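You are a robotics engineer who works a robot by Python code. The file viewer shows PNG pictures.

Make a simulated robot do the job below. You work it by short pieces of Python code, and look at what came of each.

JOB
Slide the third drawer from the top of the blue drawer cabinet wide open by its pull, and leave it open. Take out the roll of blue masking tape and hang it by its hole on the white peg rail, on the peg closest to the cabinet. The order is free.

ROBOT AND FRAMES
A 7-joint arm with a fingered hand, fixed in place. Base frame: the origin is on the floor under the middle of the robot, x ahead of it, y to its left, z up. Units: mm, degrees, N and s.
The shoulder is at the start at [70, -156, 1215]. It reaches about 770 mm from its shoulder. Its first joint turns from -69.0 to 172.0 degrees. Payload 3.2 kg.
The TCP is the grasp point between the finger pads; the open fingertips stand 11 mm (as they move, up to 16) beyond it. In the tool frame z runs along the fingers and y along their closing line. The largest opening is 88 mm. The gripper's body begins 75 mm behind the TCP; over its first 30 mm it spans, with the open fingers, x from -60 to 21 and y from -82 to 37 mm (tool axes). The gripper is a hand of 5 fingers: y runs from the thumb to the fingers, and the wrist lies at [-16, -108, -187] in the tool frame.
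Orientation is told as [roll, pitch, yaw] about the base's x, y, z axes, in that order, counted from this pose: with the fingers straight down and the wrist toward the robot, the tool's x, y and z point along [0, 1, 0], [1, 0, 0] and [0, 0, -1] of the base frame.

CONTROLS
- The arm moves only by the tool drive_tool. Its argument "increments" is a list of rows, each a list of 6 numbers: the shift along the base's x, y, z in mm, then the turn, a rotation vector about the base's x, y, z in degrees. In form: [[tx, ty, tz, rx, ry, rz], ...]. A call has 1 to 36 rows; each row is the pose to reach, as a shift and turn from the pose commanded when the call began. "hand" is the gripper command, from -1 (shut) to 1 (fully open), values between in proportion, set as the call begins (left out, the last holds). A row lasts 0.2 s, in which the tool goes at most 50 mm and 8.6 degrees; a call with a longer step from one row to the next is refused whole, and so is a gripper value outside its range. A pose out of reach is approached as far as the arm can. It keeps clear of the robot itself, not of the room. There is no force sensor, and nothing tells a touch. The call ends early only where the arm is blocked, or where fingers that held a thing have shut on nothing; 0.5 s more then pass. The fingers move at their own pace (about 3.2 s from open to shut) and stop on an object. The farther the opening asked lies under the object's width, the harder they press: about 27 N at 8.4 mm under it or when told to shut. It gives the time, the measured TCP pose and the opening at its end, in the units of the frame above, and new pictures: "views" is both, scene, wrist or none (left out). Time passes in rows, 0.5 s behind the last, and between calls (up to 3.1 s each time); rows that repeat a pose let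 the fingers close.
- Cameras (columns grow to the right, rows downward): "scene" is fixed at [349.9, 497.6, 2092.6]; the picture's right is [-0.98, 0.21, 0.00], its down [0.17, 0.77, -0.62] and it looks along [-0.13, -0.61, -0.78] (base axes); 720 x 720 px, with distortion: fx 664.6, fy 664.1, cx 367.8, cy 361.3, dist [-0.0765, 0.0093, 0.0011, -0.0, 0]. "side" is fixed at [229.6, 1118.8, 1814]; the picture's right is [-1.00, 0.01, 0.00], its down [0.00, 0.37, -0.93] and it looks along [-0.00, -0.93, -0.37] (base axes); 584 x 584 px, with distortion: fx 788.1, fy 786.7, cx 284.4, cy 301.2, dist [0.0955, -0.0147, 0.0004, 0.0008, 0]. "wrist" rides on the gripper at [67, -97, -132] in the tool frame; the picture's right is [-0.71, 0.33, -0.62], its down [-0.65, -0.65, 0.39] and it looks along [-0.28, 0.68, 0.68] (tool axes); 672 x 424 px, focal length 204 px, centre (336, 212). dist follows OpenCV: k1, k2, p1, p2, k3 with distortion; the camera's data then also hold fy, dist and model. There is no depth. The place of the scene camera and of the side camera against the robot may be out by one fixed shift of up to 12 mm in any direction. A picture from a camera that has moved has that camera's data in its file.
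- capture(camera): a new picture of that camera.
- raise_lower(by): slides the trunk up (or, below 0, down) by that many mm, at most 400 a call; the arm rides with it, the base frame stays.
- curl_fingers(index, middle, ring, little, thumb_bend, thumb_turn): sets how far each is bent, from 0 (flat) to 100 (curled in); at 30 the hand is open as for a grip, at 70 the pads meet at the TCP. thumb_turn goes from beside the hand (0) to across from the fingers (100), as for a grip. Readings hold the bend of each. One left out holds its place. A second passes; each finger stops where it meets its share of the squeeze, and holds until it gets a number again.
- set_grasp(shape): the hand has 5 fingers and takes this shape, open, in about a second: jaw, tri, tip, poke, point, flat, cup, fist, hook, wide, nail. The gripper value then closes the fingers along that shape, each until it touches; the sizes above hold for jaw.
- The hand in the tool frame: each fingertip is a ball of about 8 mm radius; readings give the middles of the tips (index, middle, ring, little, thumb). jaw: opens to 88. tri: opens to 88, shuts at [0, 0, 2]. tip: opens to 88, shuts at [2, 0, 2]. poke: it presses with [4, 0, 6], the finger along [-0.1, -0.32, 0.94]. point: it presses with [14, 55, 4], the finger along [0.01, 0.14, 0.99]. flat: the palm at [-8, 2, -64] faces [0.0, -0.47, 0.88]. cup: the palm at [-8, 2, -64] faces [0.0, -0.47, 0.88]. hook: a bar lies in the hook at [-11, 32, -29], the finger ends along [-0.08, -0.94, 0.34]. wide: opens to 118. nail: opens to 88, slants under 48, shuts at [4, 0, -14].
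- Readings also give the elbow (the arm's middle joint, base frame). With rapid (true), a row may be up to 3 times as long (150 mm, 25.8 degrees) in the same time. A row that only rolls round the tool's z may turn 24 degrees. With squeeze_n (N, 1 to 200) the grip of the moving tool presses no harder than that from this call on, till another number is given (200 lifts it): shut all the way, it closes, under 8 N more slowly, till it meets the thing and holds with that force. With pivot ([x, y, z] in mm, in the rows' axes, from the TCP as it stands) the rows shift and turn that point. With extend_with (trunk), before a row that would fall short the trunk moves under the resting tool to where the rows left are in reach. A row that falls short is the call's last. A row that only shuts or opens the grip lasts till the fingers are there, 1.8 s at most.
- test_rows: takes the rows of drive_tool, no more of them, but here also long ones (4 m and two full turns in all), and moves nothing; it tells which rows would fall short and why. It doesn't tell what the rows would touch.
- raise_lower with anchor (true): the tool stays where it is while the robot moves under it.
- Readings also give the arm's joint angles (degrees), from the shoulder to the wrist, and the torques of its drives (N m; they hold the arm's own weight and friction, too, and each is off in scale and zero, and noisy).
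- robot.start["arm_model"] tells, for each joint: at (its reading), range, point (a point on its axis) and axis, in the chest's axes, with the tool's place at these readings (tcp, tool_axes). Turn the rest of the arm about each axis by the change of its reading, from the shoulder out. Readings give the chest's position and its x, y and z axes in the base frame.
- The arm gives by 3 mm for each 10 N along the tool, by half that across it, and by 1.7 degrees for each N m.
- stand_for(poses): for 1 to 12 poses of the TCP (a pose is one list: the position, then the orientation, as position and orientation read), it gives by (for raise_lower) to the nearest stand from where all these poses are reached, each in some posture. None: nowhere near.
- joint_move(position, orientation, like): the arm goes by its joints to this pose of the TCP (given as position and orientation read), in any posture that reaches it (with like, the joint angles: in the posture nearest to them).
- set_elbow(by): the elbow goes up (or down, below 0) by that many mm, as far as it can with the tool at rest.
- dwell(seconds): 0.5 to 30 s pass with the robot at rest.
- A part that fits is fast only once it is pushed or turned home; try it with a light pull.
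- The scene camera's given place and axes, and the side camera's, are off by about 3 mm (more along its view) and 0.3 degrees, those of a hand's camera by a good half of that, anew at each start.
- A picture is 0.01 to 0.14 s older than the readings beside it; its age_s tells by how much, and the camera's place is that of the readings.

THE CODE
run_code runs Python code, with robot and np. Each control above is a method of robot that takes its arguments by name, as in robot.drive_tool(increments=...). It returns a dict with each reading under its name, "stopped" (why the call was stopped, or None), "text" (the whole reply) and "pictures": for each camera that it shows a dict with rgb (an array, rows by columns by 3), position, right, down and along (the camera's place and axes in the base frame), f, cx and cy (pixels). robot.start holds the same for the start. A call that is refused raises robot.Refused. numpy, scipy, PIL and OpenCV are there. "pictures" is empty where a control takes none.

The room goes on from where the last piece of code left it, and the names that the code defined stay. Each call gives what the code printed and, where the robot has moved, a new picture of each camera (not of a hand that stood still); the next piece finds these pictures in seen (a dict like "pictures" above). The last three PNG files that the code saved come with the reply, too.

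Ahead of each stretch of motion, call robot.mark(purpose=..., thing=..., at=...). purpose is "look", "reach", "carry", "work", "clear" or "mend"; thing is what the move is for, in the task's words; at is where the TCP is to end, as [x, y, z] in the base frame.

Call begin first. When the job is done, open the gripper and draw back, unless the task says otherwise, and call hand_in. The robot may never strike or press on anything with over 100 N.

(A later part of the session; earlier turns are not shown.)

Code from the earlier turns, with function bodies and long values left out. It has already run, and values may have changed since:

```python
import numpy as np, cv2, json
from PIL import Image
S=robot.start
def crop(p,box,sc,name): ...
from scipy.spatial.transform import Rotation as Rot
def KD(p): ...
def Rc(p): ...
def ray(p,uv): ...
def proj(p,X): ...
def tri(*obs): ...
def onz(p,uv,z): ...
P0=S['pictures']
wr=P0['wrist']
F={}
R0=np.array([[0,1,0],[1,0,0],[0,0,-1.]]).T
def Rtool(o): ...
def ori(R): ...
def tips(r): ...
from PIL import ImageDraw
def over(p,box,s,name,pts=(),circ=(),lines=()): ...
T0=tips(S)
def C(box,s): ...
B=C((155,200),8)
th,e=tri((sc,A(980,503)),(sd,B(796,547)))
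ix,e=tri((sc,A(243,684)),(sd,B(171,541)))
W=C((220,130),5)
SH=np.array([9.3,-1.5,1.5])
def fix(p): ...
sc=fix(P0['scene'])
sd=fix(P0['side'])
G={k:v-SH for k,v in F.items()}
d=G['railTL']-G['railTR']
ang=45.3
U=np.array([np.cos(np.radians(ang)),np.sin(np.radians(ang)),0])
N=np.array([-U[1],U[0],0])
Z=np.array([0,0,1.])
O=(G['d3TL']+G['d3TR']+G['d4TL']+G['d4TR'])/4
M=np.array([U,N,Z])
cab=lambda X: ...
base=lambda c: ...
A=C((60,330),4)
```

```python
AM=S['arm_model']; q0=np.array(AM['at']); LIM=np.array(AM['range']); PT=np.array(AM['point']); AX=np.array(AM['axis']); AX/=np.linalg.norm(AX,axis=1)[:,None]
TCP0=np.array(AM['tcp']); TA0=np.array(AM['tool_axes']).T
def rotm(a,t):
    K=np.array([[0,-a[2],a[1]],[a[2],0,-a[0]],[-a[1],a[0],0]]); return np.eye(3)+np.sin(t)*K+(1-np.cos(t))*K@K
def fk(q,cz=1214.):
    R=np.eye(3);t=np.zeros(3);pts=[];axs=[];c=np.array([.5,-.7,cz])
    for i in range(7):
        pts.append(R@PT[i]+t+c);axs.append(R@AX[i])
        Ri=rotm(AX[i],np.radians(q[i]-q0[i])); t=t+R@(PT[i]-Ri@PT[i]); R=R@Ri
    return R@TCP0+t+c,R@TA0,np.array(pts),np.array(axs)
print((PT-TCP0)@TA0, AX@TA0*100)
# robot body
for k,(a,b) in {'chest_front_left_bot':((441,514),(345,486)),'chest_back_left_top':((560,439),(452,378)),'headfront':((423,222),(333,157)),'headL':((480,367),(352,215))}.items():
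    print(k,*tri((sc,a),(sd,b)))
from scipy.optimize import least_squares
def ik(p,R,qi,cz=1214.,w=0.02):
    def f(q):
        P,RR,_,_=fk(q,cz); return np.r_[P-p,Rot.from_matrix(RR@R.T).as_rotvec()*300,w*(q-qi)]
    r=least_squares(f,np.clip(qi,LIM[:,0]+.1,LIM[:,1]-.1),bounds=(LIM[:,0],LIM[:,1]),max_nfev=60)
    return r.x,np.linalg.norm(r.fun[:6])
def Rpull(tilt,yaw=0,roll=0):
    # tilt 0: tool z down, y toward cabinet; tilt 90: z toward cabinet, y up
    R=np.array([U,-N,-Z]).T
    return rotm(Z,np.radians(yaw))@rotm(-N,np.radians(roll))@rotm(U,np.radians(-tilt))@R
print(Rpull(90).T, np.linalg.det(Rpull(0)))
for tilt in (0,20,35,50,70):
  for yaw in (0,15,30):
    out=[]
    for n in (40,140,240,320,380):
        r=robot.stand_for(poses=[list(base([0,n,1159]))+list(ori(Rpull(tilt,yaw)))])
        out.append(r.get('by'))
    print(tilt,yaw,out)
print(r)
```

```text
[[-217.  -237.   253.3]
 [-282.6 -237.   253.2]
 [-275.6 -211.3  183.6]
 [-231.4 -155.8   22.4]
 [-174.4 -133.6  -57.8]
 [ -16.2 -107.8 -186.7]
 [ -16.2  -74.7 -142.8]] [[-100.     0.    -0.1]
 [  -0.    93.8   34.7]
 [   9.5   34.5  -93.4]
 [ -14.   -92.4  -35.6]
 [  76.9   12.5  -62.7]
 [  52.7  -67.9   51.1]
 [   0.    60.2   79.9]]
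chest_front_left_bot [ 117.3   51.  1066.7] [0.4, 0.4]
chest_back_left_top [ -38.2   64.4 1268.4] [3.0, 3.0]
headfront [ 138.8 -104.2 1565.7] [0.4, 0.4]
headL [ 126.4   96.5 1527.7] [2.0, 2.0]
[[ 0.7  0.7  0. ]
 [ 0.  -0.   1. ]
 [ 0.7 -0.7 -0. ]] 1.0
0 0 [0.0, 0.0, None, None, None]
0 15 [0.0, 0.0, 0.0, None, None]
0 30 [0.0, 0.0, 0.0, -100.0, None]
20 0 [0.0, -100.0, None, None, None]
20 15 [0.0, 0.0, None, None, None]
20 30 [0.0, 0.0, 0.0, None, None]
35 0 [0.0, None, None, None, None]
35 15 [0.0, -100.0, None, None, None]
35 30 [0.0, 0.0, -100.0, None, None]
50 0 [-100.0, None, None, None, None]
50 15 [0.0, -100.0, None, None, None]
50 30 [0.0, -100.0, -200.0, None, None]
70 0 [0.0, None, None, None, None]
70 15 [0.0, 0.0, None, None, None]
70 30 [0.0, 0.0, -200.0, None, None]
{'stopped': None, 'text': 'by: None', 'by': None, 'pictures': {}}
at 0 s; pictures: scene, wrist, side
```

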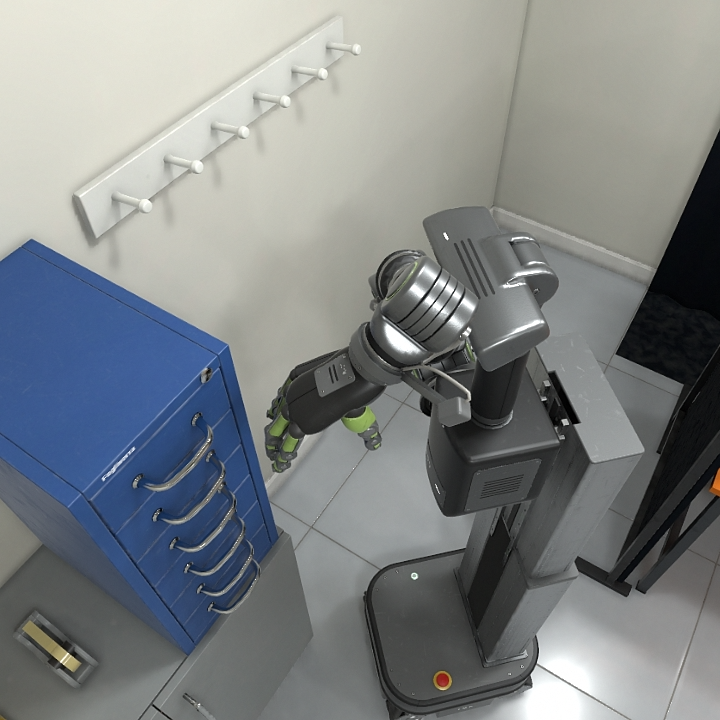

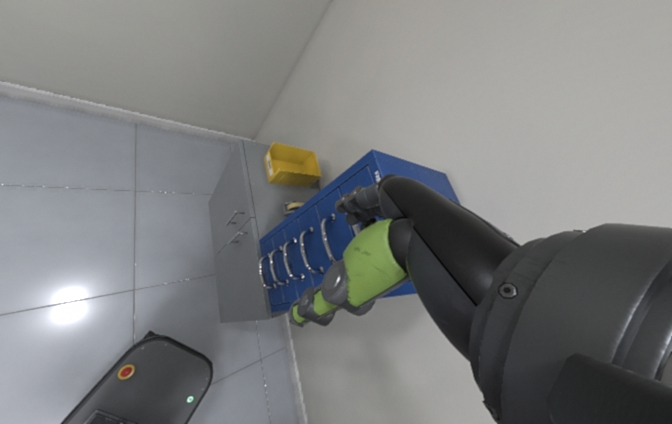

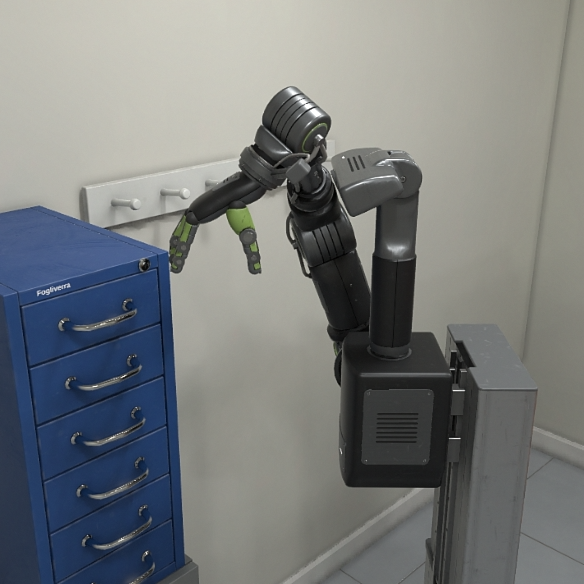

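```python
import time
def Rg(t,b,flip=False):
    R=np.array([U,-N,-Z]).T
    R=R@rotm(np.array([0,1.,0]),np.radians(b))
    if flip: R=R@rotm(Z,np.pi)
    return rotm(U,np.radians(-t))@R
WR=np.array([-16,-108,-187.]);CAM=np.array([67,-97,-132.])
t0=time.time()
for flip,ts,bs in ((False,(-20,0,20),(20,35)),(False,(100,115,130),(30,40,50)),(True,(60,70,80,90),(35,45,55))):
  for t in ts:
    for b in bs:
        R=Rg(t,b,flip);out=[]
        for n in (40,300,340,380):
            out.append(robot.stand_for(poses=[list(base([-10,n,1159]))+list(ori(R))])['by'])
        print(flip,t,b,out,'wrist',M@R@WR,'cam',M@R@CAM)
print(time.time()-t0)
```

```text
False -20 20 [0.0, 0.0, 0.0, -100.0] wrist [-79.   43.3 196.9] cam [ 17.8  40.9 171.3]
False -20 35 [0.0, 0.0, 0.0, 0.0] wrist [-120.4   52.2  172.3] cam [-20.8  41.  170.9]
False 0 20 [0.0, -100.0, None, None] wrist [-79.  108.  170.3] cam [ 17.8  97.  147. ]
False 0 35 [0.0, 0.0, -100.0, None] wrist [-120.4  108.   144. ] cam [-20.8  97.  146.6]
False 20 20 [0.0, None, None, None] wrist [-79.  159.7 123. ] cam [ 17.8 141.4 104.9]
False 20 35 [0.0, -100.0, None, None] wrist [-120.4  150.7   98.4] cam [-20.8 141.3 104.5]
False 100 30 [0.0, -400.0, None, None] wrist [-107.4  132.9 -133.1] cam [  -8.   128.7 -121.2]
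False 100 40 [0.0, 0.0, None, None] wrist [-132.5  112.2 -129.4] cam [ -33.5  125.2 -120.6]
False 100 50 [0.0, 0.0, 0.0, None] wrist [-153.5   87.6 -125.1] cam [ -58.1  117.3 -119.2]
False 115 30 [0.0, 0.0, -500.0, None] wrist [-107.4   93.9 -162.9] cam [  -8.    93.  -150.4]
False 115 40 [0.0, 0.0, 0.0, None] wrist [-132.5   74.9 -154.1] cam [ -33.5   89.7 -148.8]
False 115 50 [0.0, 0.0, 0.0, -400.0] wrist [-153.5   52.2 -143.5] cam [ -58.1   82.4 -145.5]
False 130 30 [0.0, 0.0, 0.0, -400.0] wrist [-107.4   48.5 -181.7] cam [  -8.    50.9 -169.3]
False 130 40 [0.0, 0.0, 0.0, -100.0] wrist [-132.5   32.4 -168.2] cam [ -33.5   48.1 -167. ]
False 130 50 [0.0, 0.0, 0.0, 0.0] wrist [-153.5   13.3 -152.1] cam [ -58.1   42.  -161.8]
True 60 35 [0.0, 0.0, -100.0, None] wrist [-94.2  86.6 174.7] cam [-130.6   11.9  118.9]
True 60 45 [0.0, 0.0, 0.0, -100.0] wrist [-120.9   70.3  165.3] cam [-140.7   -8.7  107. ]
True 60 55 [0.0, 0.0, 0.0, 0.0] wrist [-144.    50.2  153.7] cam [-146.6  -30.5   94.4]
True 70 35 [0.0, -100.0, None, None] wrist [-94.2 115.6 157. ] cam [-130.6   32.3  115. ]
True 70 45 [0.0, 0.0, -100.0, None] wrist [-120.9   97.9  150.6] cam [-140.7   10.   106.9]
True 70 55 [0.0, 0.0, 0.0, -100.0] wrist [-144.    76.2  142.7] cam [-146.6  -13.6   98.3]
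True 80 35 [0.0, None, None, None] wrist [-94.2 141.1 134.6] cam [-130.6   51.8  107.6]
True 80 45 [0.0, -100.0, None, None] wrist [-120.9  122.6  131.3] cam [-140.7   28.4  103.5]
True 80 55 [0.0, 0.0, -100.0, None] wrist [-144.    99.8  127.3] cam [-146.6    3.7   99.1]
solution.py:74: UserWarning: Gimbal lock detected. Setting third angle to zero since it is not possible to uniquely determine all angles.
True 90 35 [0.0, None, None, None] wrist [-94.2 162.4 108. ] cam [-130.6   69.7   97. ]
True 90 45 [0.0, -100.0, None, None] wrist [-120.9  143.5  108. ] cam [-140.7   46.    97. ]
True 90 55 [0.0, -100.0, None, None] wrist [-144.   120.4  108. ] cam [-146.6   20.8   97. ]
13.659878015518188
at 0 s; pictures: scene, wrist, side
```

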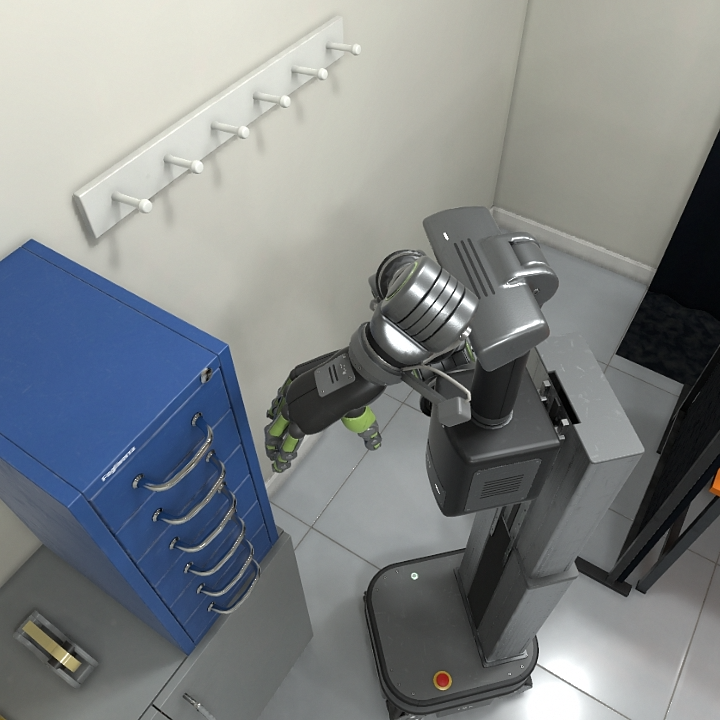

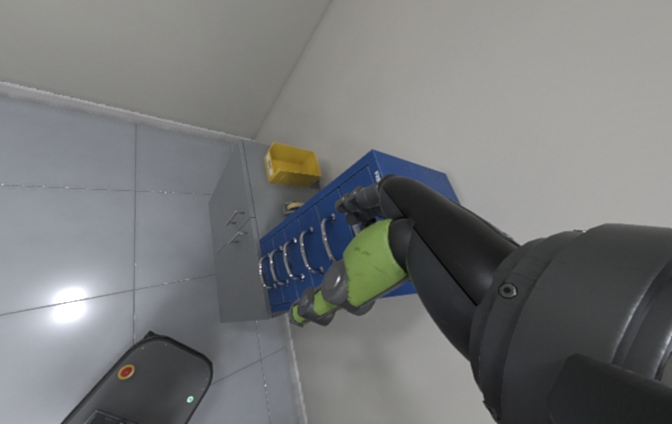

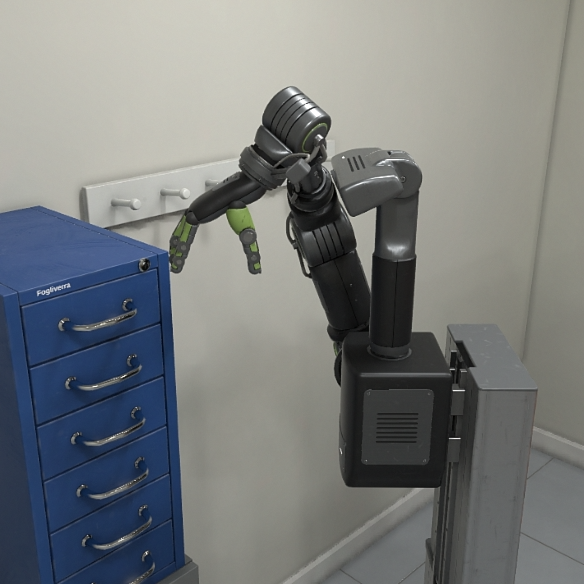

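```python
Rp=Rg(70,46,True); gp=np.array([-33,31,1159.])
print(ori(Rp),'cam',gp+M@Rp@CAM,'wrist',gp+M@Rp@WR)
p0=np.array(S['position']);Rs=Rtool(S['orientation'])
rv=Rot.from_matrix(Rp@Rs.T).as_rotvec(); print(np.degrees(rv),np.degrees(np.linalg.norm(rv)))
def rows_of(path,p,R): return [list(map(float,np.r_[a-p,np.degrees(Rot.from_matrix(b@R.T).as_rotvec())])) for a,b in path]
pre=base(gp)-Rp[:,2]*55
ax7=Rs@np.array([0,.602,.799])
if rv@ax7<0: rv=rv*(1-2*np.pi/np.linalg.norm(rv))
print(np.degrees(rv))
for dz in (0,100,160):
    up=np.array([0,0,dz])
    w0=p0+Rs@WR; w1=pre+up+Rp@WR
    path=[]
    for s in np.linspace(0,1,11)[1:]:
        R=Rot.from_rotvec(rv*s).as_matrix()@Rs; path.append((w0+(w1-w0)*s-R@WR,R))
    path+=[(base(gp+[0,d,dz]),Rp) for d in (0,100,200,250,280,300,320,340,360)]
    q=q0.copy()
    for a,b in path:
        q,e=ik(a,b,q); print(cab(a-up),q,round(e,1),cab(fk(q)[2][3]-up))
    r=robot.test_rows(increments=rows_of(path,p0,Rs)); print(dz,r['text'])
print(r.keys())
```

```text
[-46.   70.  135.3] cam [-174.5   38.7 1265. ] wrist [-156.4  126.9 1308.9]
[-104.6  -16.5  134.2] 170.94694732412458
[ 115.7   18.2 -148.4]
[ -52.1  213.  1434.9] [157.2   4.6  96.8  64.3 116.5 110.2 -94.5] 0.0 [-349.1  126.9 1446. ]
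[ -49.5  206.  1404.4] [156.1  11.8  94.5  77.8 120.1 104.6 -70.6] 0.0 [-367.6  101.2 1442.7]
[ -46.5  196.2 1375.6] [155.8  17.7  91.5  89.  122.5  98.1 -48.4] 0.0 [-385.1   82.5 1438.2]
[ -43.8  183.3 1347.9] [156.1  22.8  88.1  98.8 123.6  91.2 -27.4] 0.0 [-401.6   68.7 1433.3]
[ -42.5  167.6 1320.8] [156.8  27.1  84.2 107.5 123.3  84.   -7. ] 0.0 [-416.9   58.7 1428.3]
[ -43.2  149.3 1293.5] [158.   30.7  79.7 115.3 121.7  76.8  13.4] 0.0 [-430.6   51.7 1423.7]
[ -46.5  129.2 1265.5] [159.5  33.5  74.6 122.4 118.7  69.7  34. ] 0.0 [-442.4   47.2 1419.9]
[ -52.6  108.1 1236.2] [161.2  35.4  68.8 128.7 114.1  63.   55.4] 0.0 [-451.7   45.  1417.1]
[ -61.4   87.  1205.1] [162.7  36.4  62.6 134.3 107.7  56.8  77.8] 0.0 [-457.5   44.1 1415.5]
[ -72.6   66.9 1172.1] [163.3  36.6  56.2 139.   99.   51.9 101.8] 0.0 [-458.9   42.8 1414.3]
[ -33.   31. 1159.] [156.2  32.   51.8 130.1  93.5  47.5  99. ] 0.0 [-426.4   33.5 1410.8]
[ -33.  131. 1159.] [159.2  18.   65.3 131.1 100.3  51.1 114.7] 0.0 [-389.2   81.8 1438.5]
[ -33.  231. 1159.] [162.2   2.4  79.4 123.6 109.1  56.2 124.8] 0.0 [-351.4  142.3 1450.2]
[ -33.  281. 1159.] [163.9  -5.6  85.6 117.1 113.   59.4 127.8] 0.0 [-334.5  174.9 1448.7]
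[ -33.  311. 1159.] [165.1 -10.4  89.1 112.3 115.   61.5 128.9] 0.0 [-325.4  195.  1445.4]
[ -33.  331. 1159.] [166.  -13.7  91.3 108.8 116.3  63.1 129.5] 0.0 [-319.8  208.6 1442.1]
[ -33.  351. 1159.] [166.9 -17.   93.4 105.1 117.4  64.6 129.9] 0.0 [-314.5  222.4 1438. ]
[ -33.  371. 1159.] [168.  -20.4  95.5 101.  118.5  66.3 130. ] 0.0 [-309.7  236.3 1433.1]
[ -33.  391. 1159.] [170.  -23.   97.2  97.4 120.3  67.  129.7] 2.6 [-309.3  249.9 1429.4]
0 would fall short: row 10, 11, 12, 13, 14, 15, 16, 17, 18, 19 (row 10: joint 7 at its end (1 is at the shoulder); short by 10.0 mm and 86.0 degrees; no clear posture reaches the last pose from here; it does with the tool turned by [3.0, 8.0, 13.0] degrees about the base axes; with extend_with the robot looks for a place from which the rows are in reach)
fingertips at the last pose, as now bent (base frame): [[185.0, 266.0, 1111.0], [189.0, 285.0, 1113.0], [185.0, 302.0, 1119.0], [168.0, 318.0, 1132.0], [213.0, 250.0, 1209.0]]
[ -52.1  213.  1344.9] [157.8   2.9  96.9  60.3 116.1 111.6 -96.5] 0.0 [-345.6  133.9 1346.6]
[ -49.5  206.  1324.4] [156.9   9.2  95.   71.3 119.7 107.2 -73.6] 0.0 [-362.1  111.4 1345. ]
[ -46.5  196.2 1305.6] [156.8  14.7  92.5  80.6 122.6 102.1 -52.3] 0.0 [-378.4   94.2 1342.2]
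[ -43.8  183.3 1287.9] [157.2  19.6  89.6  88.8 124.5  96.5 -32. ] 0.0 [-394.5   80.9 1338.8]
[ -42.5  167.6 1270.8] [158.1  23.9  86.4  96.2 125.5  90.6 -12.4] 0.0 [-410.4   70.8 1335. ]
[ -43.2  149.3 1253.5] [159.5  27.8  82.7 103.  125.6  84.6   6.8] 0.0 [-425.8   63.3 1331. ]
[ -46.5  129.2 1235.5] [161.2  31.3  78.5 109.2 124.8  78.7  25.9] 0.0 [-440.6   58.1 1327.1]
[ -52.6  108.1 1216.2] [163.3  34.3  74.  115.  123.1  73.1  45.1] 0.0 [-454.6   54.9 1323.3]
[ -61.4   87.  1195.1] [165.7  36.8  68.9 120.3 120.5  68.   64.5] 0.0 [-467.4   53.3 1319.8]
[ -72.6   66.9 1172.1] [168.2  38.8  63.5 125.2 117.3  63.3  84.2] 0.0 [-478.8   53.1 1316.7]
[ -33.   31. 1159.] [161.6  34.4  59.4 118.3 112.4  58.6  81.1] 0.0 [-448.3   44.5 1317.3]
[ -33.  131. 1159.] [166.4  22.7  69.3 119.2 119.3  60.1  94.4] 0.0 [-425.2   90.8 1344.6]
[ -33.  231. 1159.] [170.    8.9  80.6 112.2 126.1  63.8 104.5] 0.0 [-394.9  146.2 1359.5]
[ -33.  281. 1159.] [170.    1.5  87.  106.  127.   67.8 109.3] 0.0 [-373.9  171.4 1359.4]
[ -33.  311. 1159.] [170.   -3.3  90.6 101.4 127.1  70.5 111.7] 0.0 [-360.7  187.7 1357. ]
[ -33.  331. 1159.] [170.   -6.7  93.1  97.9 126.9  72.5 113.2] 0.0 [-351.6  199.  1354.3]
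[ -33.  351. 1159.] [170.  -10.2  95.5  94.2 126.5  74.6 114.5] 0.0 [-342.4  210.7 1350.7]
[ -33.  371. 1159.] [170.  -13.9  98.   90.  125.9  76.9 115.6] 0.0 [-333.   222.9 1345.8]
[ -33.  391. 1159.] [170.  -17.8 100.5  85.5 125.   79.3 116.6] 0.0 [-323.6  235.5 1339.8]
100 would fall short: row 10, 11, 12, 13, 14, 15, 16, 17, 18, 19 (row 10: joint 7 at its end (1 is at the shoulder); short by 9.0 mm and 99.0 degrees; no clear posture reaches the last pose from here; it does with the tool turned by [0.0, 15.0, 4.0] degrees about the base axes; with extend_with the robot looks for a place from which the rows are in reach)
fingertips at the last pose, as now bent (base frame): [[185.0, 266.0, 1211.0], [189.0, 285.0, 1213.0], [185.0, 302.0, 1219.0], [168.0, 318.0, 1232.0], [213.0, 250.0, 1309.0]]
[ -52.1  213.  1290.9] [158.1   1.8  97.   57.7 115.7 112.4 -97.8] 0.0 [-343.4  138.5 1286.9]
[ -49.5  206.  1276.4] [157.5   7.5  95.3  67.  119.3 108.9 -75.7] 0.0 [-358.3  118.4 1286.2]
[ -46.5  196.2 1263.6] [157.4  12.5  93.1  75.  122.3 104.6 -54.8] 0.0 [-373.2  102.5 1284.4]
[ -43.8  183.3 1251.9] [157.9  17.1  90.5  82.1 124.6  99.8 -34.9] 0.0 [-388.4   89.9 1282.1]
[ -42.5  167.6 1240.8] [158.8  21.2  87.5  88.5 126.2  94.7 -15.7] 0.0 [-403.7   80.1 1279.3]
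[ -43.2  149.3 1229.5] [160.1  25.1  84.2  94.3 127.   89.5   3. ] 0.0 [-419.    72.7 1276.2]
[ -46.5  129.2 1217.5] [161.9  28.5  80.5  99.7 127.   84.3  21.4] 0.0 [-434.    67.3 1272.9]
[ -52.6  108.1 1204.2] [164.   31.7  76.4 104.8 126.4  79.4  39.8] 0.0 [-448.6   63.8 1269.6]
[ -61.4   87.  1189.1] [166.4  34.4  72.  109.5 125.2  74.9  58.2] 0.0 [-462.6   61.9 1266.2]
[ -72.6   66.9 1172.1] [169.1  36.8  67.2 113.9 123.6  70.9  76.7] 0.0 [-475.8   61.4 1262.8]
[ -33.   31. 1159.] [162.8  32.9  63.6 107.9 119.4  66.2  73.4] 0.0 [-447.1   52.8 1263. ]
[ -33.  131. 1159.] [168.1  22.5  71.5 108.8 125.8  67.6  85.5] 0.0 [-429.8   97.  1287.1]
[ -33.  231. 1159.] [170.    9.9  82.7 102.  129.6  72.4  96.4] 0.0 [-398.5  144.1 1299.5]
[ -33.  281. 1159.] [170.    2.4  88.8  95.8 129.8  76.2 101.3] 0.0 [-377.4  169.1 1299.8]
[ -33.  311. 1159.] [170.   -2.5  92.4  91.2 129.4  78.8 103.9] 0.0 [-363.8  185.6 1297.8]
[ -33.  331. 1159.] [170.   -6.   94.9  87.6 128.9  80.7 105.4] 0.0 [-354.4  197.3 1295.2]
[ -33.  351. 1159.] [170.   -9.6  97.4  83.7 128.1  82.8 106.8] 0.0 [-344.8  209.5 1291.6]
[ -33.  371. 1159.] [170.  -13.6 100.1  79.4 127.   85.1 108. ] 0.0 [-334.9  222.4 1286.6]
[ -33.  391. 1159.] [170.  -17.8 103.   74.6 125.4  87.6 109. ] 0.0 [-324.8  235.9 1280.2]
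160 would fall short: row 10, 11, 12, 13, 14, 15, 16, 17, 18, 19 (row 10: joint 7 at its end (1 is at the shoulder); short by 7.0 mm and 106.0 degrees; no clear posture reaches the last pose from here; it does with the tool turned by [0.0, 15.0, 4.0] degrees about the base axes; with extend_with the robot looks for a place from which the rows are in reach)
fingertips at the last pose, as now bent (base frame): [[185.0, 266.0, 1271.0], [189.0, 285.0, 1273.0], [185.0, 302.0, 1279.0], [168.0, 318.0, 1292.0], [213.0, 250.0, 1369.0]]
dict_keys(['stopped', 'text', 'would fall short', 'fingertips at the last pose, as now bent (base frame)', 'pictures'])
at 0 s; pictures: scene, wrist, side
```

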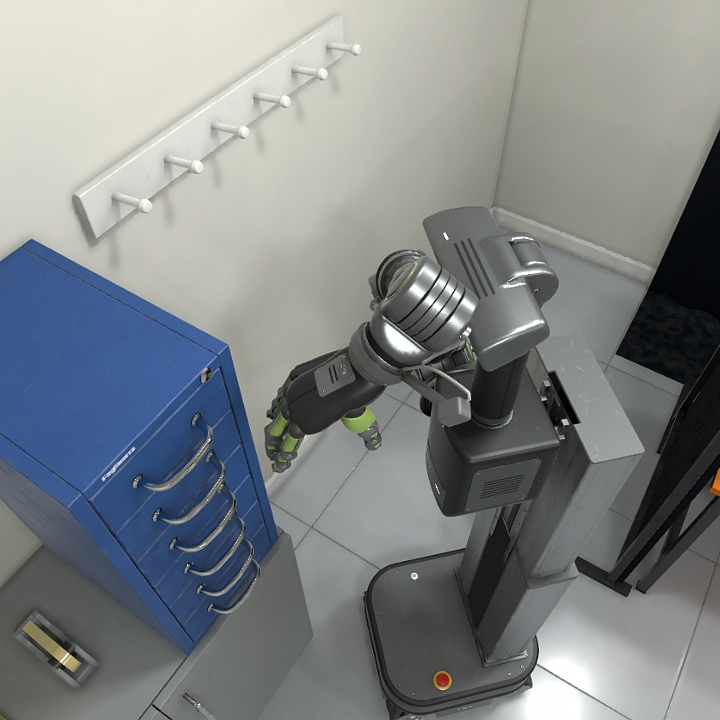

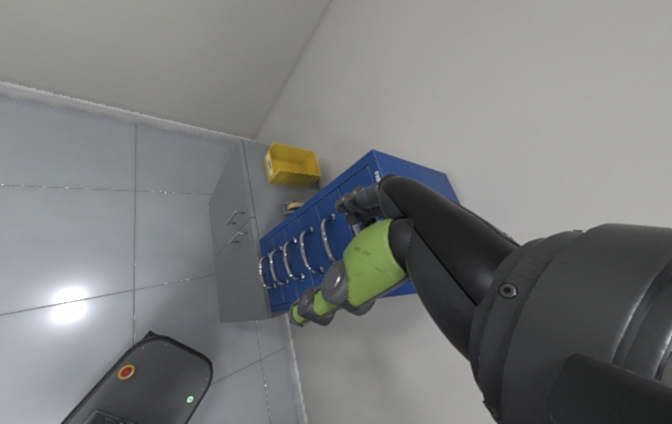

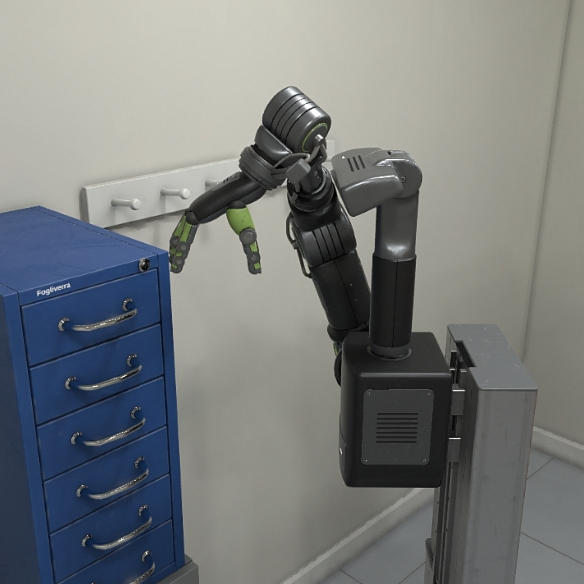

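```python
def rows_of(path,p,R):
    out=[];last=np.zeros(3)
    for a,b in path:
        v=Rot.from_matrix(b@R.T).as_rotvec(); nv=np.linalg.norm(v)
        if nv>1e-6:
            v2=v*(1-2*np.pi/nv)
            if np.linalg.norm(v2-last)<np.linalg.norm(v-last): v=v2
        last=v; out.append(list(map(float,np.r_[a-p,np.degrees(v)])))
    return out
for (t,b,u) in ((70,46,-33),(70,40,-38),(74,46,-38),(66,44,-38)):
  Rp=Rg(t,b,True); gp=np.array([u,31,1159.]);pre=base(gp)-Rp[:,2]*55
  print(t,b,u,'cam',gp+M@Rp@CAM,'wrist',gp+M@Rp@WR)
  rv=Rot.from_matrix(Rp@Rs.T).as_rotvec()
  if rv@ax7<0: rv=rv*(1-2*np.pi/np.linalg.norm(rv))
  for dz in (0,60,120):
    up=np.array([0,0,dz])
    w0=p0+Rs@WR; w1=pre+up+Rp@WR
    path=[]
    for s in np.linspace(0,1,11)[1:]:
        R=Rot.from_rotvec(rv*s).as_matrix()@Rs; path.append((w0+(w1-w0)*s-R@WR,R))
    path+=[(base(gp+[0,d,dz]),Rp) for d in (0,100,200,250,280,300,320,340,360)]
    r=robot.test_rows(increments=rows_of(path,p0,Rs)); print('  ',dz,r['would fall short'])
```

```text
70 46 -33 cam [-174.5   38.7 1265. ] wrist [-156.4  126.9 1308.9]
   0 row 18, 19 (row 18: the arm would meet the robot's body; short by 19.0 mm and 0.0 degrees; no clear posture reaches the last pose from here; it does with the tool turned by [3.0, 8.0, 13.0] degrees about the base axes; with extend_with the robot looks for a place from which the rows are in reach)
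   60 row 19 (row 19: the arm would meet the robot's body; short by 20.0 mm and 0.0 degrees; no clear posture reaches the last pose from here; it does with the tool turned by [0.0, 15.0, 4.0] degrees about the base axes; with extend_with the robot looks for a place from which the rows are in reach)
   120 row 19 (row 19: the arm would meet the robot's body; short by 15.0 mm and 0.0 degrees; no clear posture reaches the last pose from here; it does with the tool turned by [0.0, 15.0, 4.0] degrees about the base axes; with extend_with the robot looks for a place from which the rows are in reach)
70 40 -38 cam [-174.2   52.4 1270. ] wrist [-145.9  138.3 1313. ]
   0 row 17, 18, 19 (row 17: the arm would meet the robot's body; short by 19.0 mm and 0.0 degrees; no clear posture reaches the last pose from here; it does with the tool turned by [4.0, 8.0, 12.0] degrees about the base axes; with extend_with the robot looks for a place from which the rows are in reach)
   60 row 18, 19 (row 18: the arm would meet the robot's body; short by 19.0 mm and 0.0 degrees; no clear posture reaches the last pose from here; it does with the tool turned by [4.0, 8.0, 12.0] degrees about the base axes; with extend_with the robot looks for a place from which the rows are in reach)
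   120 row 18, 19 (row 18: the arm would meet the robot's body; short by 10.0 mm and 0.0 degrees; no clear posture reaches the last pose from here; it does with the tool turned by [4.0, 8.0, 12.0] degrees about the base axes; with extend_with the robot looks for a place from which the rows are in reach)
74 46 -38 cam [-179.5   46.1 1264.2] wrist [-161.4  137.2 1301.8]
   0 row 17, 18, 19 (row 17: the arm would meet the robot's body; short by 20.0 mm and 0.0 degrees; no clear posture reaches the last pose from here; it does with the tool turned by [0.0, 29.0, 6.0] degrees about the base axes; with extend_with the robot looks for a place from which the rows are in reach)
   60 row 18, 19 (row 18: the arm would meet the robot's body; short by 7.0 mm and 0.0 degrees; no clear posture reaches the last pose from here; it does with the tool turned by [3.0, -3.0, 14.0] degrees about the base axes; with extend_with the robot looks for a place from which the rows are in reach)
   120 row 19 (row 19: the arm would meet the robot's body; short by 20.0 mm and 0.0 degrees; no clear posture reaches the last pose from here; it does with the tool turned by [0.0, 15.0, 3.0] degrees about the base axes; with extend_with the robot looks for a place from which the rows are in reach)
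66 44 -38 cam [-177.9   35.8 1267.3] wrist [-156.4  120.1 1316.9]
   0 row 18, 19 (row 18: the arm would meet the robot's body; short by 10.0 mm and 0.0 degrees; no clear posture reaches the last pose from here; it does with the tool turned by [1.0, 14.0, 4.0] degrees about the base axes; with extend_with the robot looks for a place from which the rows are in reach)
   60 row 19 (row 19: the arm would meet the robot's body; short by 10.0 mm and 0.0 degrees; no clear posture reaches the last pose from here; it does with the tool turned by [1.0, 14.0, 4.0] degrees about the base axes; with extend_with the robot looks for a place from which the rows are in reach)
   120 row 19 (row 19: the arm would meet the robot's body; short by 5.0 mm and 0.0 degrees; no clear posture reaches the last pose from here; it does with the tool turned by [1.0, 14.0, 4.0] degrees about the base axes; with extend_with the robot looks for a place from which the rows are in reach)
at 0 s; pictures: scene, wrist, side
```

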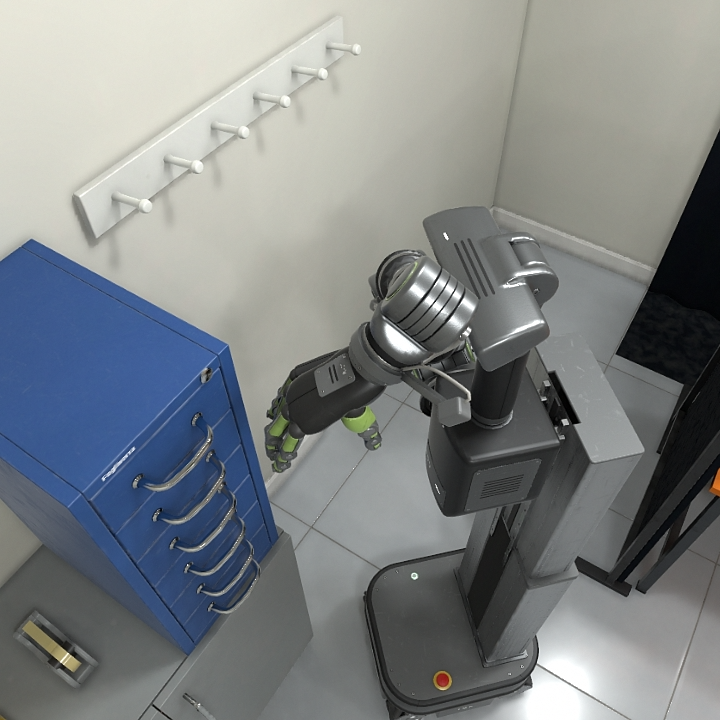

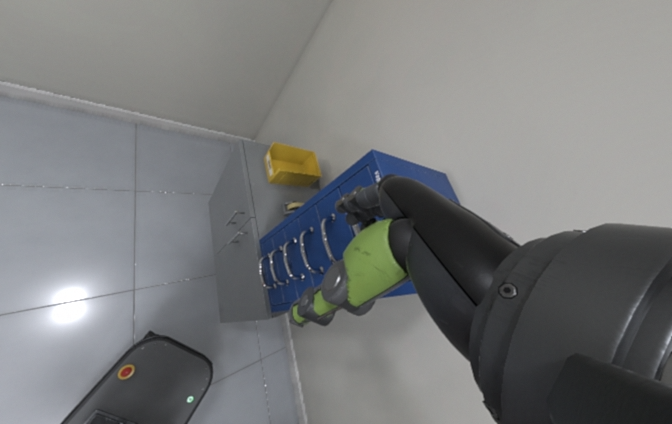

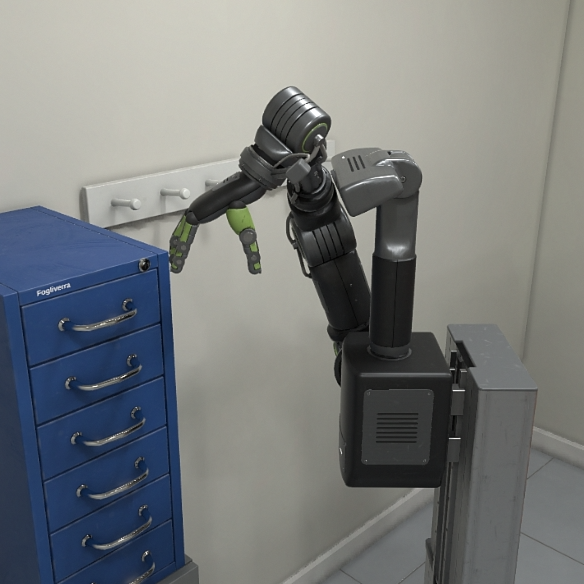

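```python
Rp=Rg(70,45,True); gp=np.array([-34,31,1159.]);pre=base(gp)-Rp[:,2]*55
rv=Rot.from_matrix(Rp@Rs.T).as_rotvec()
if rv@ax7<0: rv=rv*(1-2*np.pi/np.linalg.norm(rv))
def ease(n,k=3):
    v=np.minimum(1,np.minimum(np.arange(1,n+1),np.arange(n,0,-1))/k); return np.cumsum(v)/v.sum()
w0=p0+Rs@WR; w1=pre+Rp@WR
path=[]
for s in ease(26):
    R=Rot.from_rotvec(rv*s).as_matrix()@Rs; path.append((w0+(w1-w0)*s-R@WR,R))
print('min n cam',min(cab(a+b@CAM)[1] for a,b in path),'tips',min(cab(a+b@np.array(f))[1] for a,b in path for f in S['fingertips']))
cmd=[p0.copy(),Rs.copy()]; LOG=[]
def show(r):
    R=Rtool(r['orientation'])
    print('stopped',r['stopped'],'t',r['clock'],'cab',cab(r['position']),'err',M@(np.array(r['position'])-cmd[0]),'rot',M@np.degrees(Rot.from_matrix(R@cmd[1].T).as_rotvec()),'w',r['grip_width'])
    print('  q',r['joint angles'],'tau',r['joint torques'],'elbow',cab(r['elbow']),'chest',r['chest position'][2]); print('  bend',r['bend'],r['fingertips'])
def go(path,test=True,**kw):
    global last
    rows=rows_of(path,*cmd)
    if test:
        t=robot.test_rows(increments=rows)['would fall short']
        if t and 'row' in str(t) and not str(t).startswith('no'): raise RuntimeError(t)
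    r=robot.drive_tool(increments=rows,**kw); cmd[0],cmd[1]=path[-1][0].copy(),path[-1][1].copy(); last=r; LOG.append(r); show(r); return r
print(robot.test_rows(increments=rows_of(path,*cmd))['text'])
robot.mark(purpose='reach',thing='pull of the third drawer from the top',at=[float(x) for x in base(gp)])
r=go(path,hand=0.1)
print(r['text'])
```

```text
min n cam 77.5560827180108 tips 48.1559189987781
every row is in reach
fingertips at the last pose, as now bent (base frame): [[387.0, 10.0, 1124.0], [391.0, 29.0, 1126.0], [387.0, 46.0, 1132.0], [370.0, 62.0, 1145.0], [415.0, -6.0, 1222.0]]
Traceback (most recent call last):
  File "code10", line 26, in <module>
    r=go(path,hand=0.1)
  File "code10", line 21, in go
    t=robot.test_rows(increments=rows)['would fall short']
      ~~~~~~~~~~~~~~~~~~~~~~~~~~~~~~~~^^^^^^^^^^^^^^^^^^^^
KeyError: 'would fall short'
at 0 s; pictures: scene, wrist, side
```

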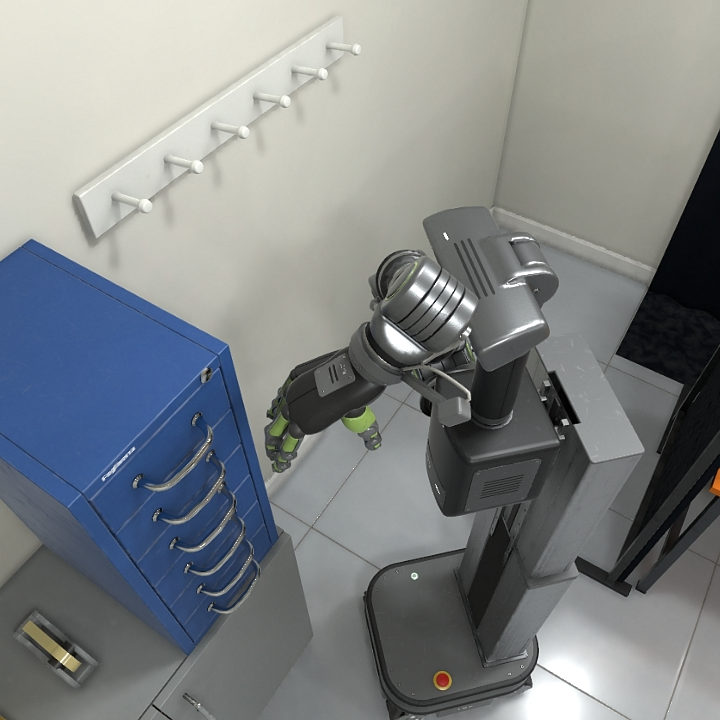

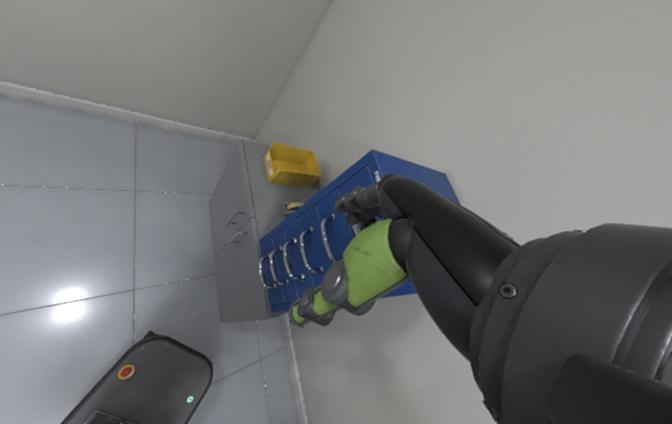

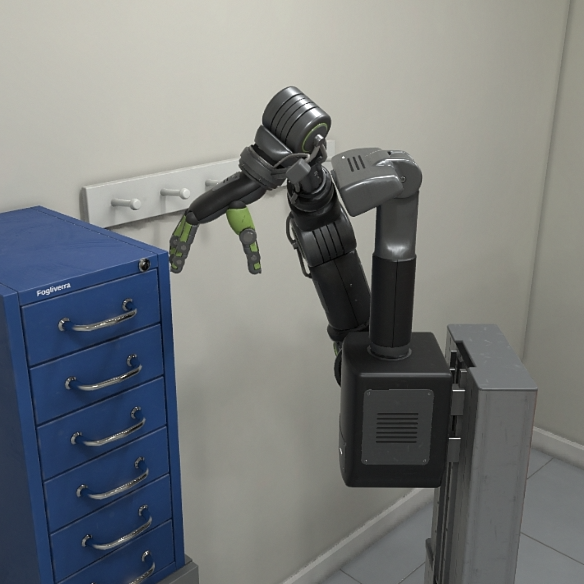

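```python
def go(path,test=True,**kw):
    global last
    rows=rows_of(path,*cmd)
    if test:
        t=robot.test_rows(increments=rows).get('would fall short')
        if t: raise RuntimeError(t)
    r=robot.drive_tool(increments=rows,**kw); cmd[0],cmd[1]=path[-1][0].copy(),path[-1][1].copy(); last=r; LOG.append(r); show(r); return r
hb=np.array([(55,0),(54.5,10),(53,21),(48,31),(39,37.5),(24,39.8),(0,40)]);hb=np.r_[hb,hb[-2::-1]*[-1,1]]
HZ=[1350.2,1254.3,1158.8,1063]
hp=np.array([[u,n,z] for z in HZ for u,n in hb])
half=[[9,30,1],[-10,31,3],[-28,30,0],[-45,29,-15],[0,-33,2]]
dm=min(np.linalg.norm(hp-cab(a+b@np.array(f)),axis=1).min() for a,b in path for f in half);print(dm)
assert dm>30
r=go(path,hand=0.1)
```

```text
48.152061647254236
stopped None t 6.0 cab [ -74.    66.6 1173.5] err [-1.1 -1.   1.2] rot [-0.  -0.1  0.2] w 49.2
  q [150.0, 41.3, 66.9, 138.6, 92.6, 62.5, 103.8] tau [6.81, -0.35, 3.84, -4.45, -0.64, -0.06, -0.1] elbow [-442.7    7.3 1386.1] chest 1215.2
  bend [49.0, 48.0, 48.0, 48.0, 49.0, 100.0] [[9.0, 31.8, 2.8], [-9.7, 32.3, 4.2], [-28.7, 31.8, -0.3], [-43.8, 32.3, -14.2], [0.3, -33.9, 3.6]]
at 6 s; pictures: scene, wrist, side
```

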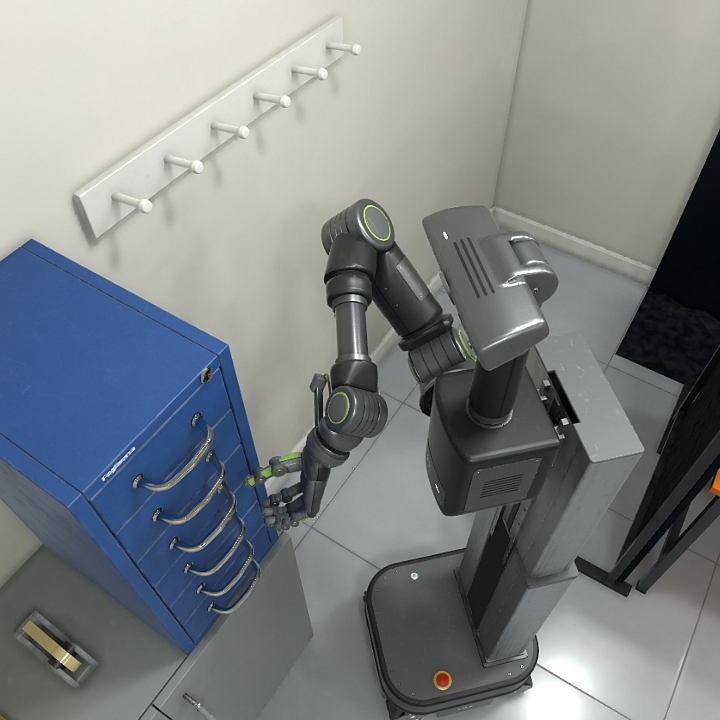

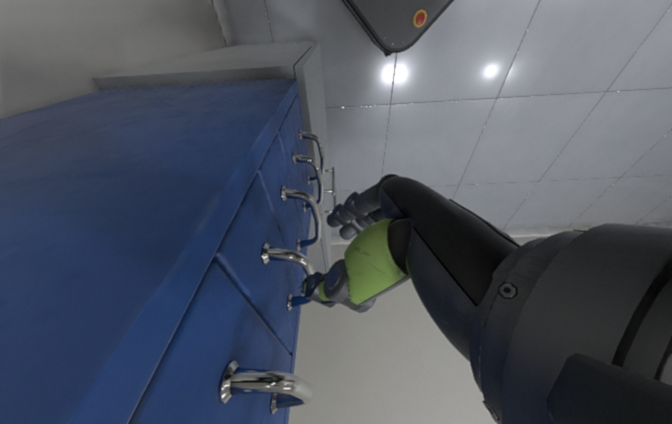

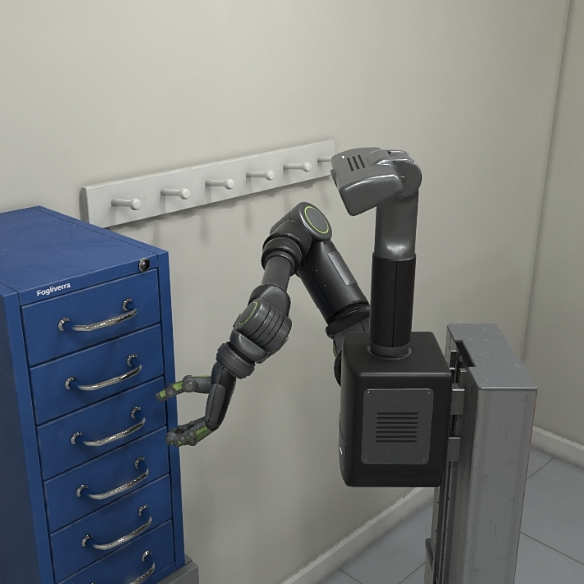

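```python
def hl(z,d=0): return np.array([base([u,n+d,z]) for u,n in hb])
T=tips(last)
over(seen['wrist'],(200,150,400,424),4,'c.png',lines=[hl(z) for z in HZ[1:]],circ=[(t,8) for t in T])
over(fix(seen['side']),(60,340,260,480),5,'b.png',lines=[hl(z) for z in HZ],circ=[(t,8) for t in T])
over(fix(seen['scene']),(150,360,390,580),5,'a.png',lines=[hl(z) for z in HZ],circ=[(t,8) for t in T])
```

```text
at 6 s; pictures: c.png, b.png, a.png
```

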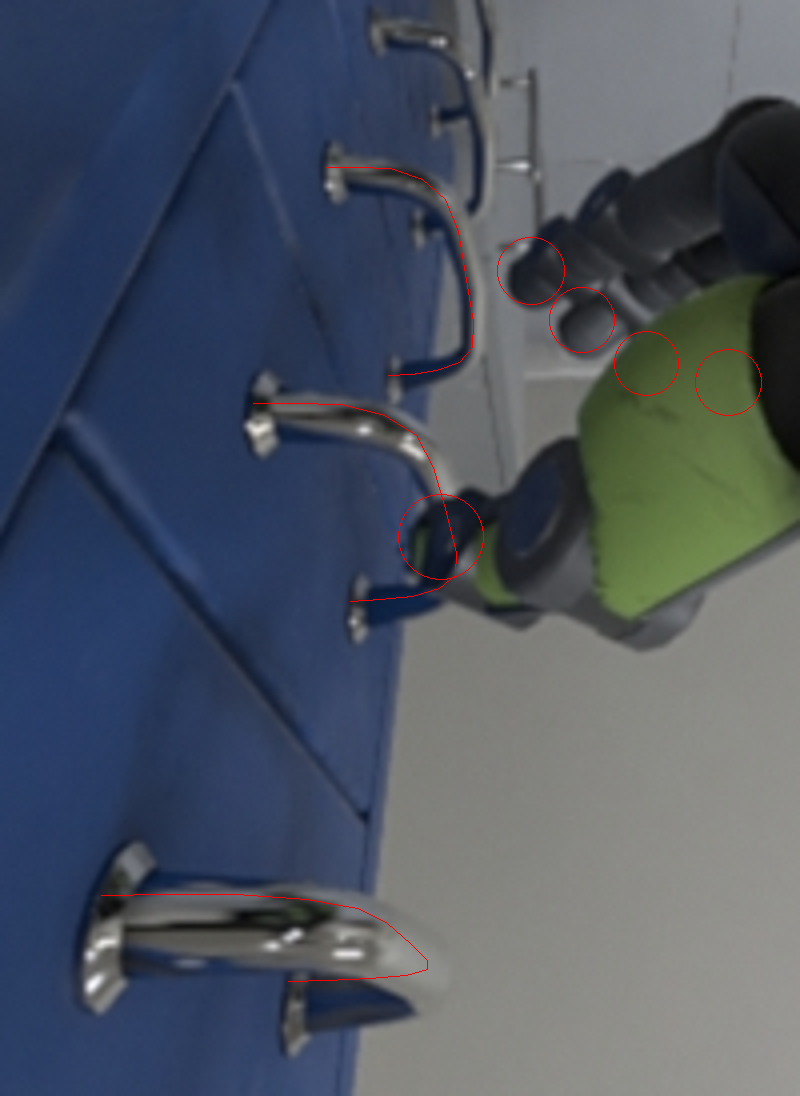

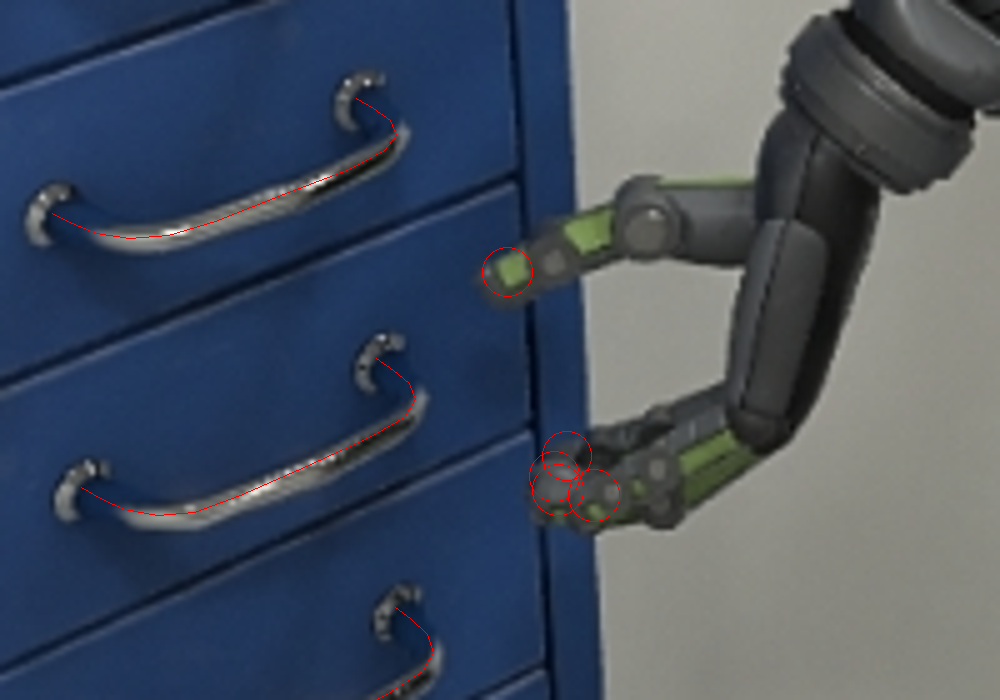

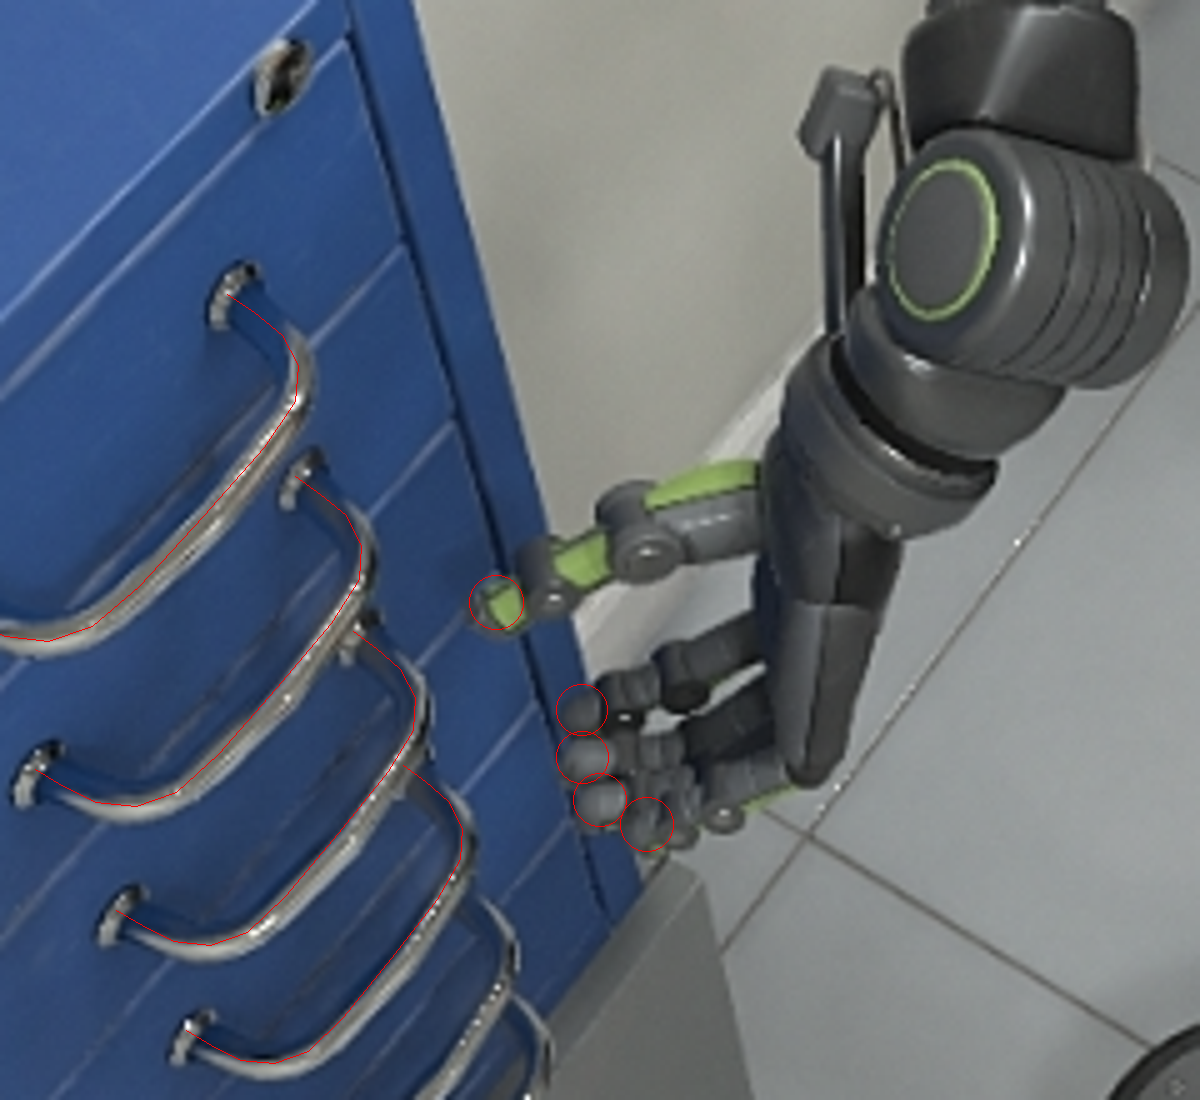

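```python
def line(p1,R1=None,n=None,k=2,vmax=45,wmax=8):
    p,R=cmd; R1=R if R1 is None else R1
    v=Rot.from_matrix(R1@R.T).as_rotvec()
    if n is None: n=int(np.ceil(max(np.linalg.norm(p1-p)/vmax,np.degrees(np.linalg.norm(v))/wmax)))+k-1
    return [(p+(p1-p)*s,Rot.from_rotvec(v*s).as_matrix()@R) for s in ease(max(n,1),k)]
gp=np.array([-34,32,1158.5])
go(line(base(gp),n=5))
go([(cmd[0],cmd[1])]*2,hand=-1)
def views():
    T=tips(last)
    for k,nm,s in (('scene','a.png',4),('side','b.png',4)):
        p=fix(robot.capture(camera=k)['pictures'][k]); u,v=proj(p,last['position'])[0].astype(int)
        crop(p,(u-120,v-110,u+120,v+110),s,nm); print(k,'box',u-120,v-110)
views()
```

```text
stopped None t 7.4 cab [ -33.5   32.5 1159.5] err [0.5 0.5 1. ] rot [-0.1 -0.   0.3] w 49.2
  q [144.4, 37.4, 62.2, 129.8, 87.2, 58.2, 99.9] tau [7.93, 0.47, 4.09, -3.7, -0.72, -0.14, -0.09] elbow [-422.6    0.9 1380.8] chest 1215.2
  bend [49.0, 48.0, 48.0, 48.0, 49.0, 100.0] [[9.0, 31.8, 2.8], [-9.7, 32.3, 4.2], [-28.7, 31.8, -0.3], [-43.8, 32.3, -14.2], [0.3, -33.9, 3.6]]
stopped None t 10.2 cab [ -32.3   27.8 1164. ] err [ 1.7 -4.2  5.5] rot [-0.2 -0.1  0.2] w 3.9
  q [144.4, 37.6, 62.3, 129.2, 87.4, 58.4, 99.0] tau [4.49, -2.77, 3.1, 0.26, 1.52, -0.81, 0.16] elbow [-419.8   -0.  1380.4] chest 1214.7
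  bend [65.0, 64.0, 63.0, 64.0, 79.0, 100.0] [[8.1, 14.2, 2.3], [-6.6, 12.8, 4.1], [-28.8, 15.9, -0.2], [-43.9, 16.9, -12.1], [-1.1, -0.8, 0.7]]
scene box 104 394
side box 13 309
at 10 s; pictures: scene, wrist, side, a.png, b.png
```

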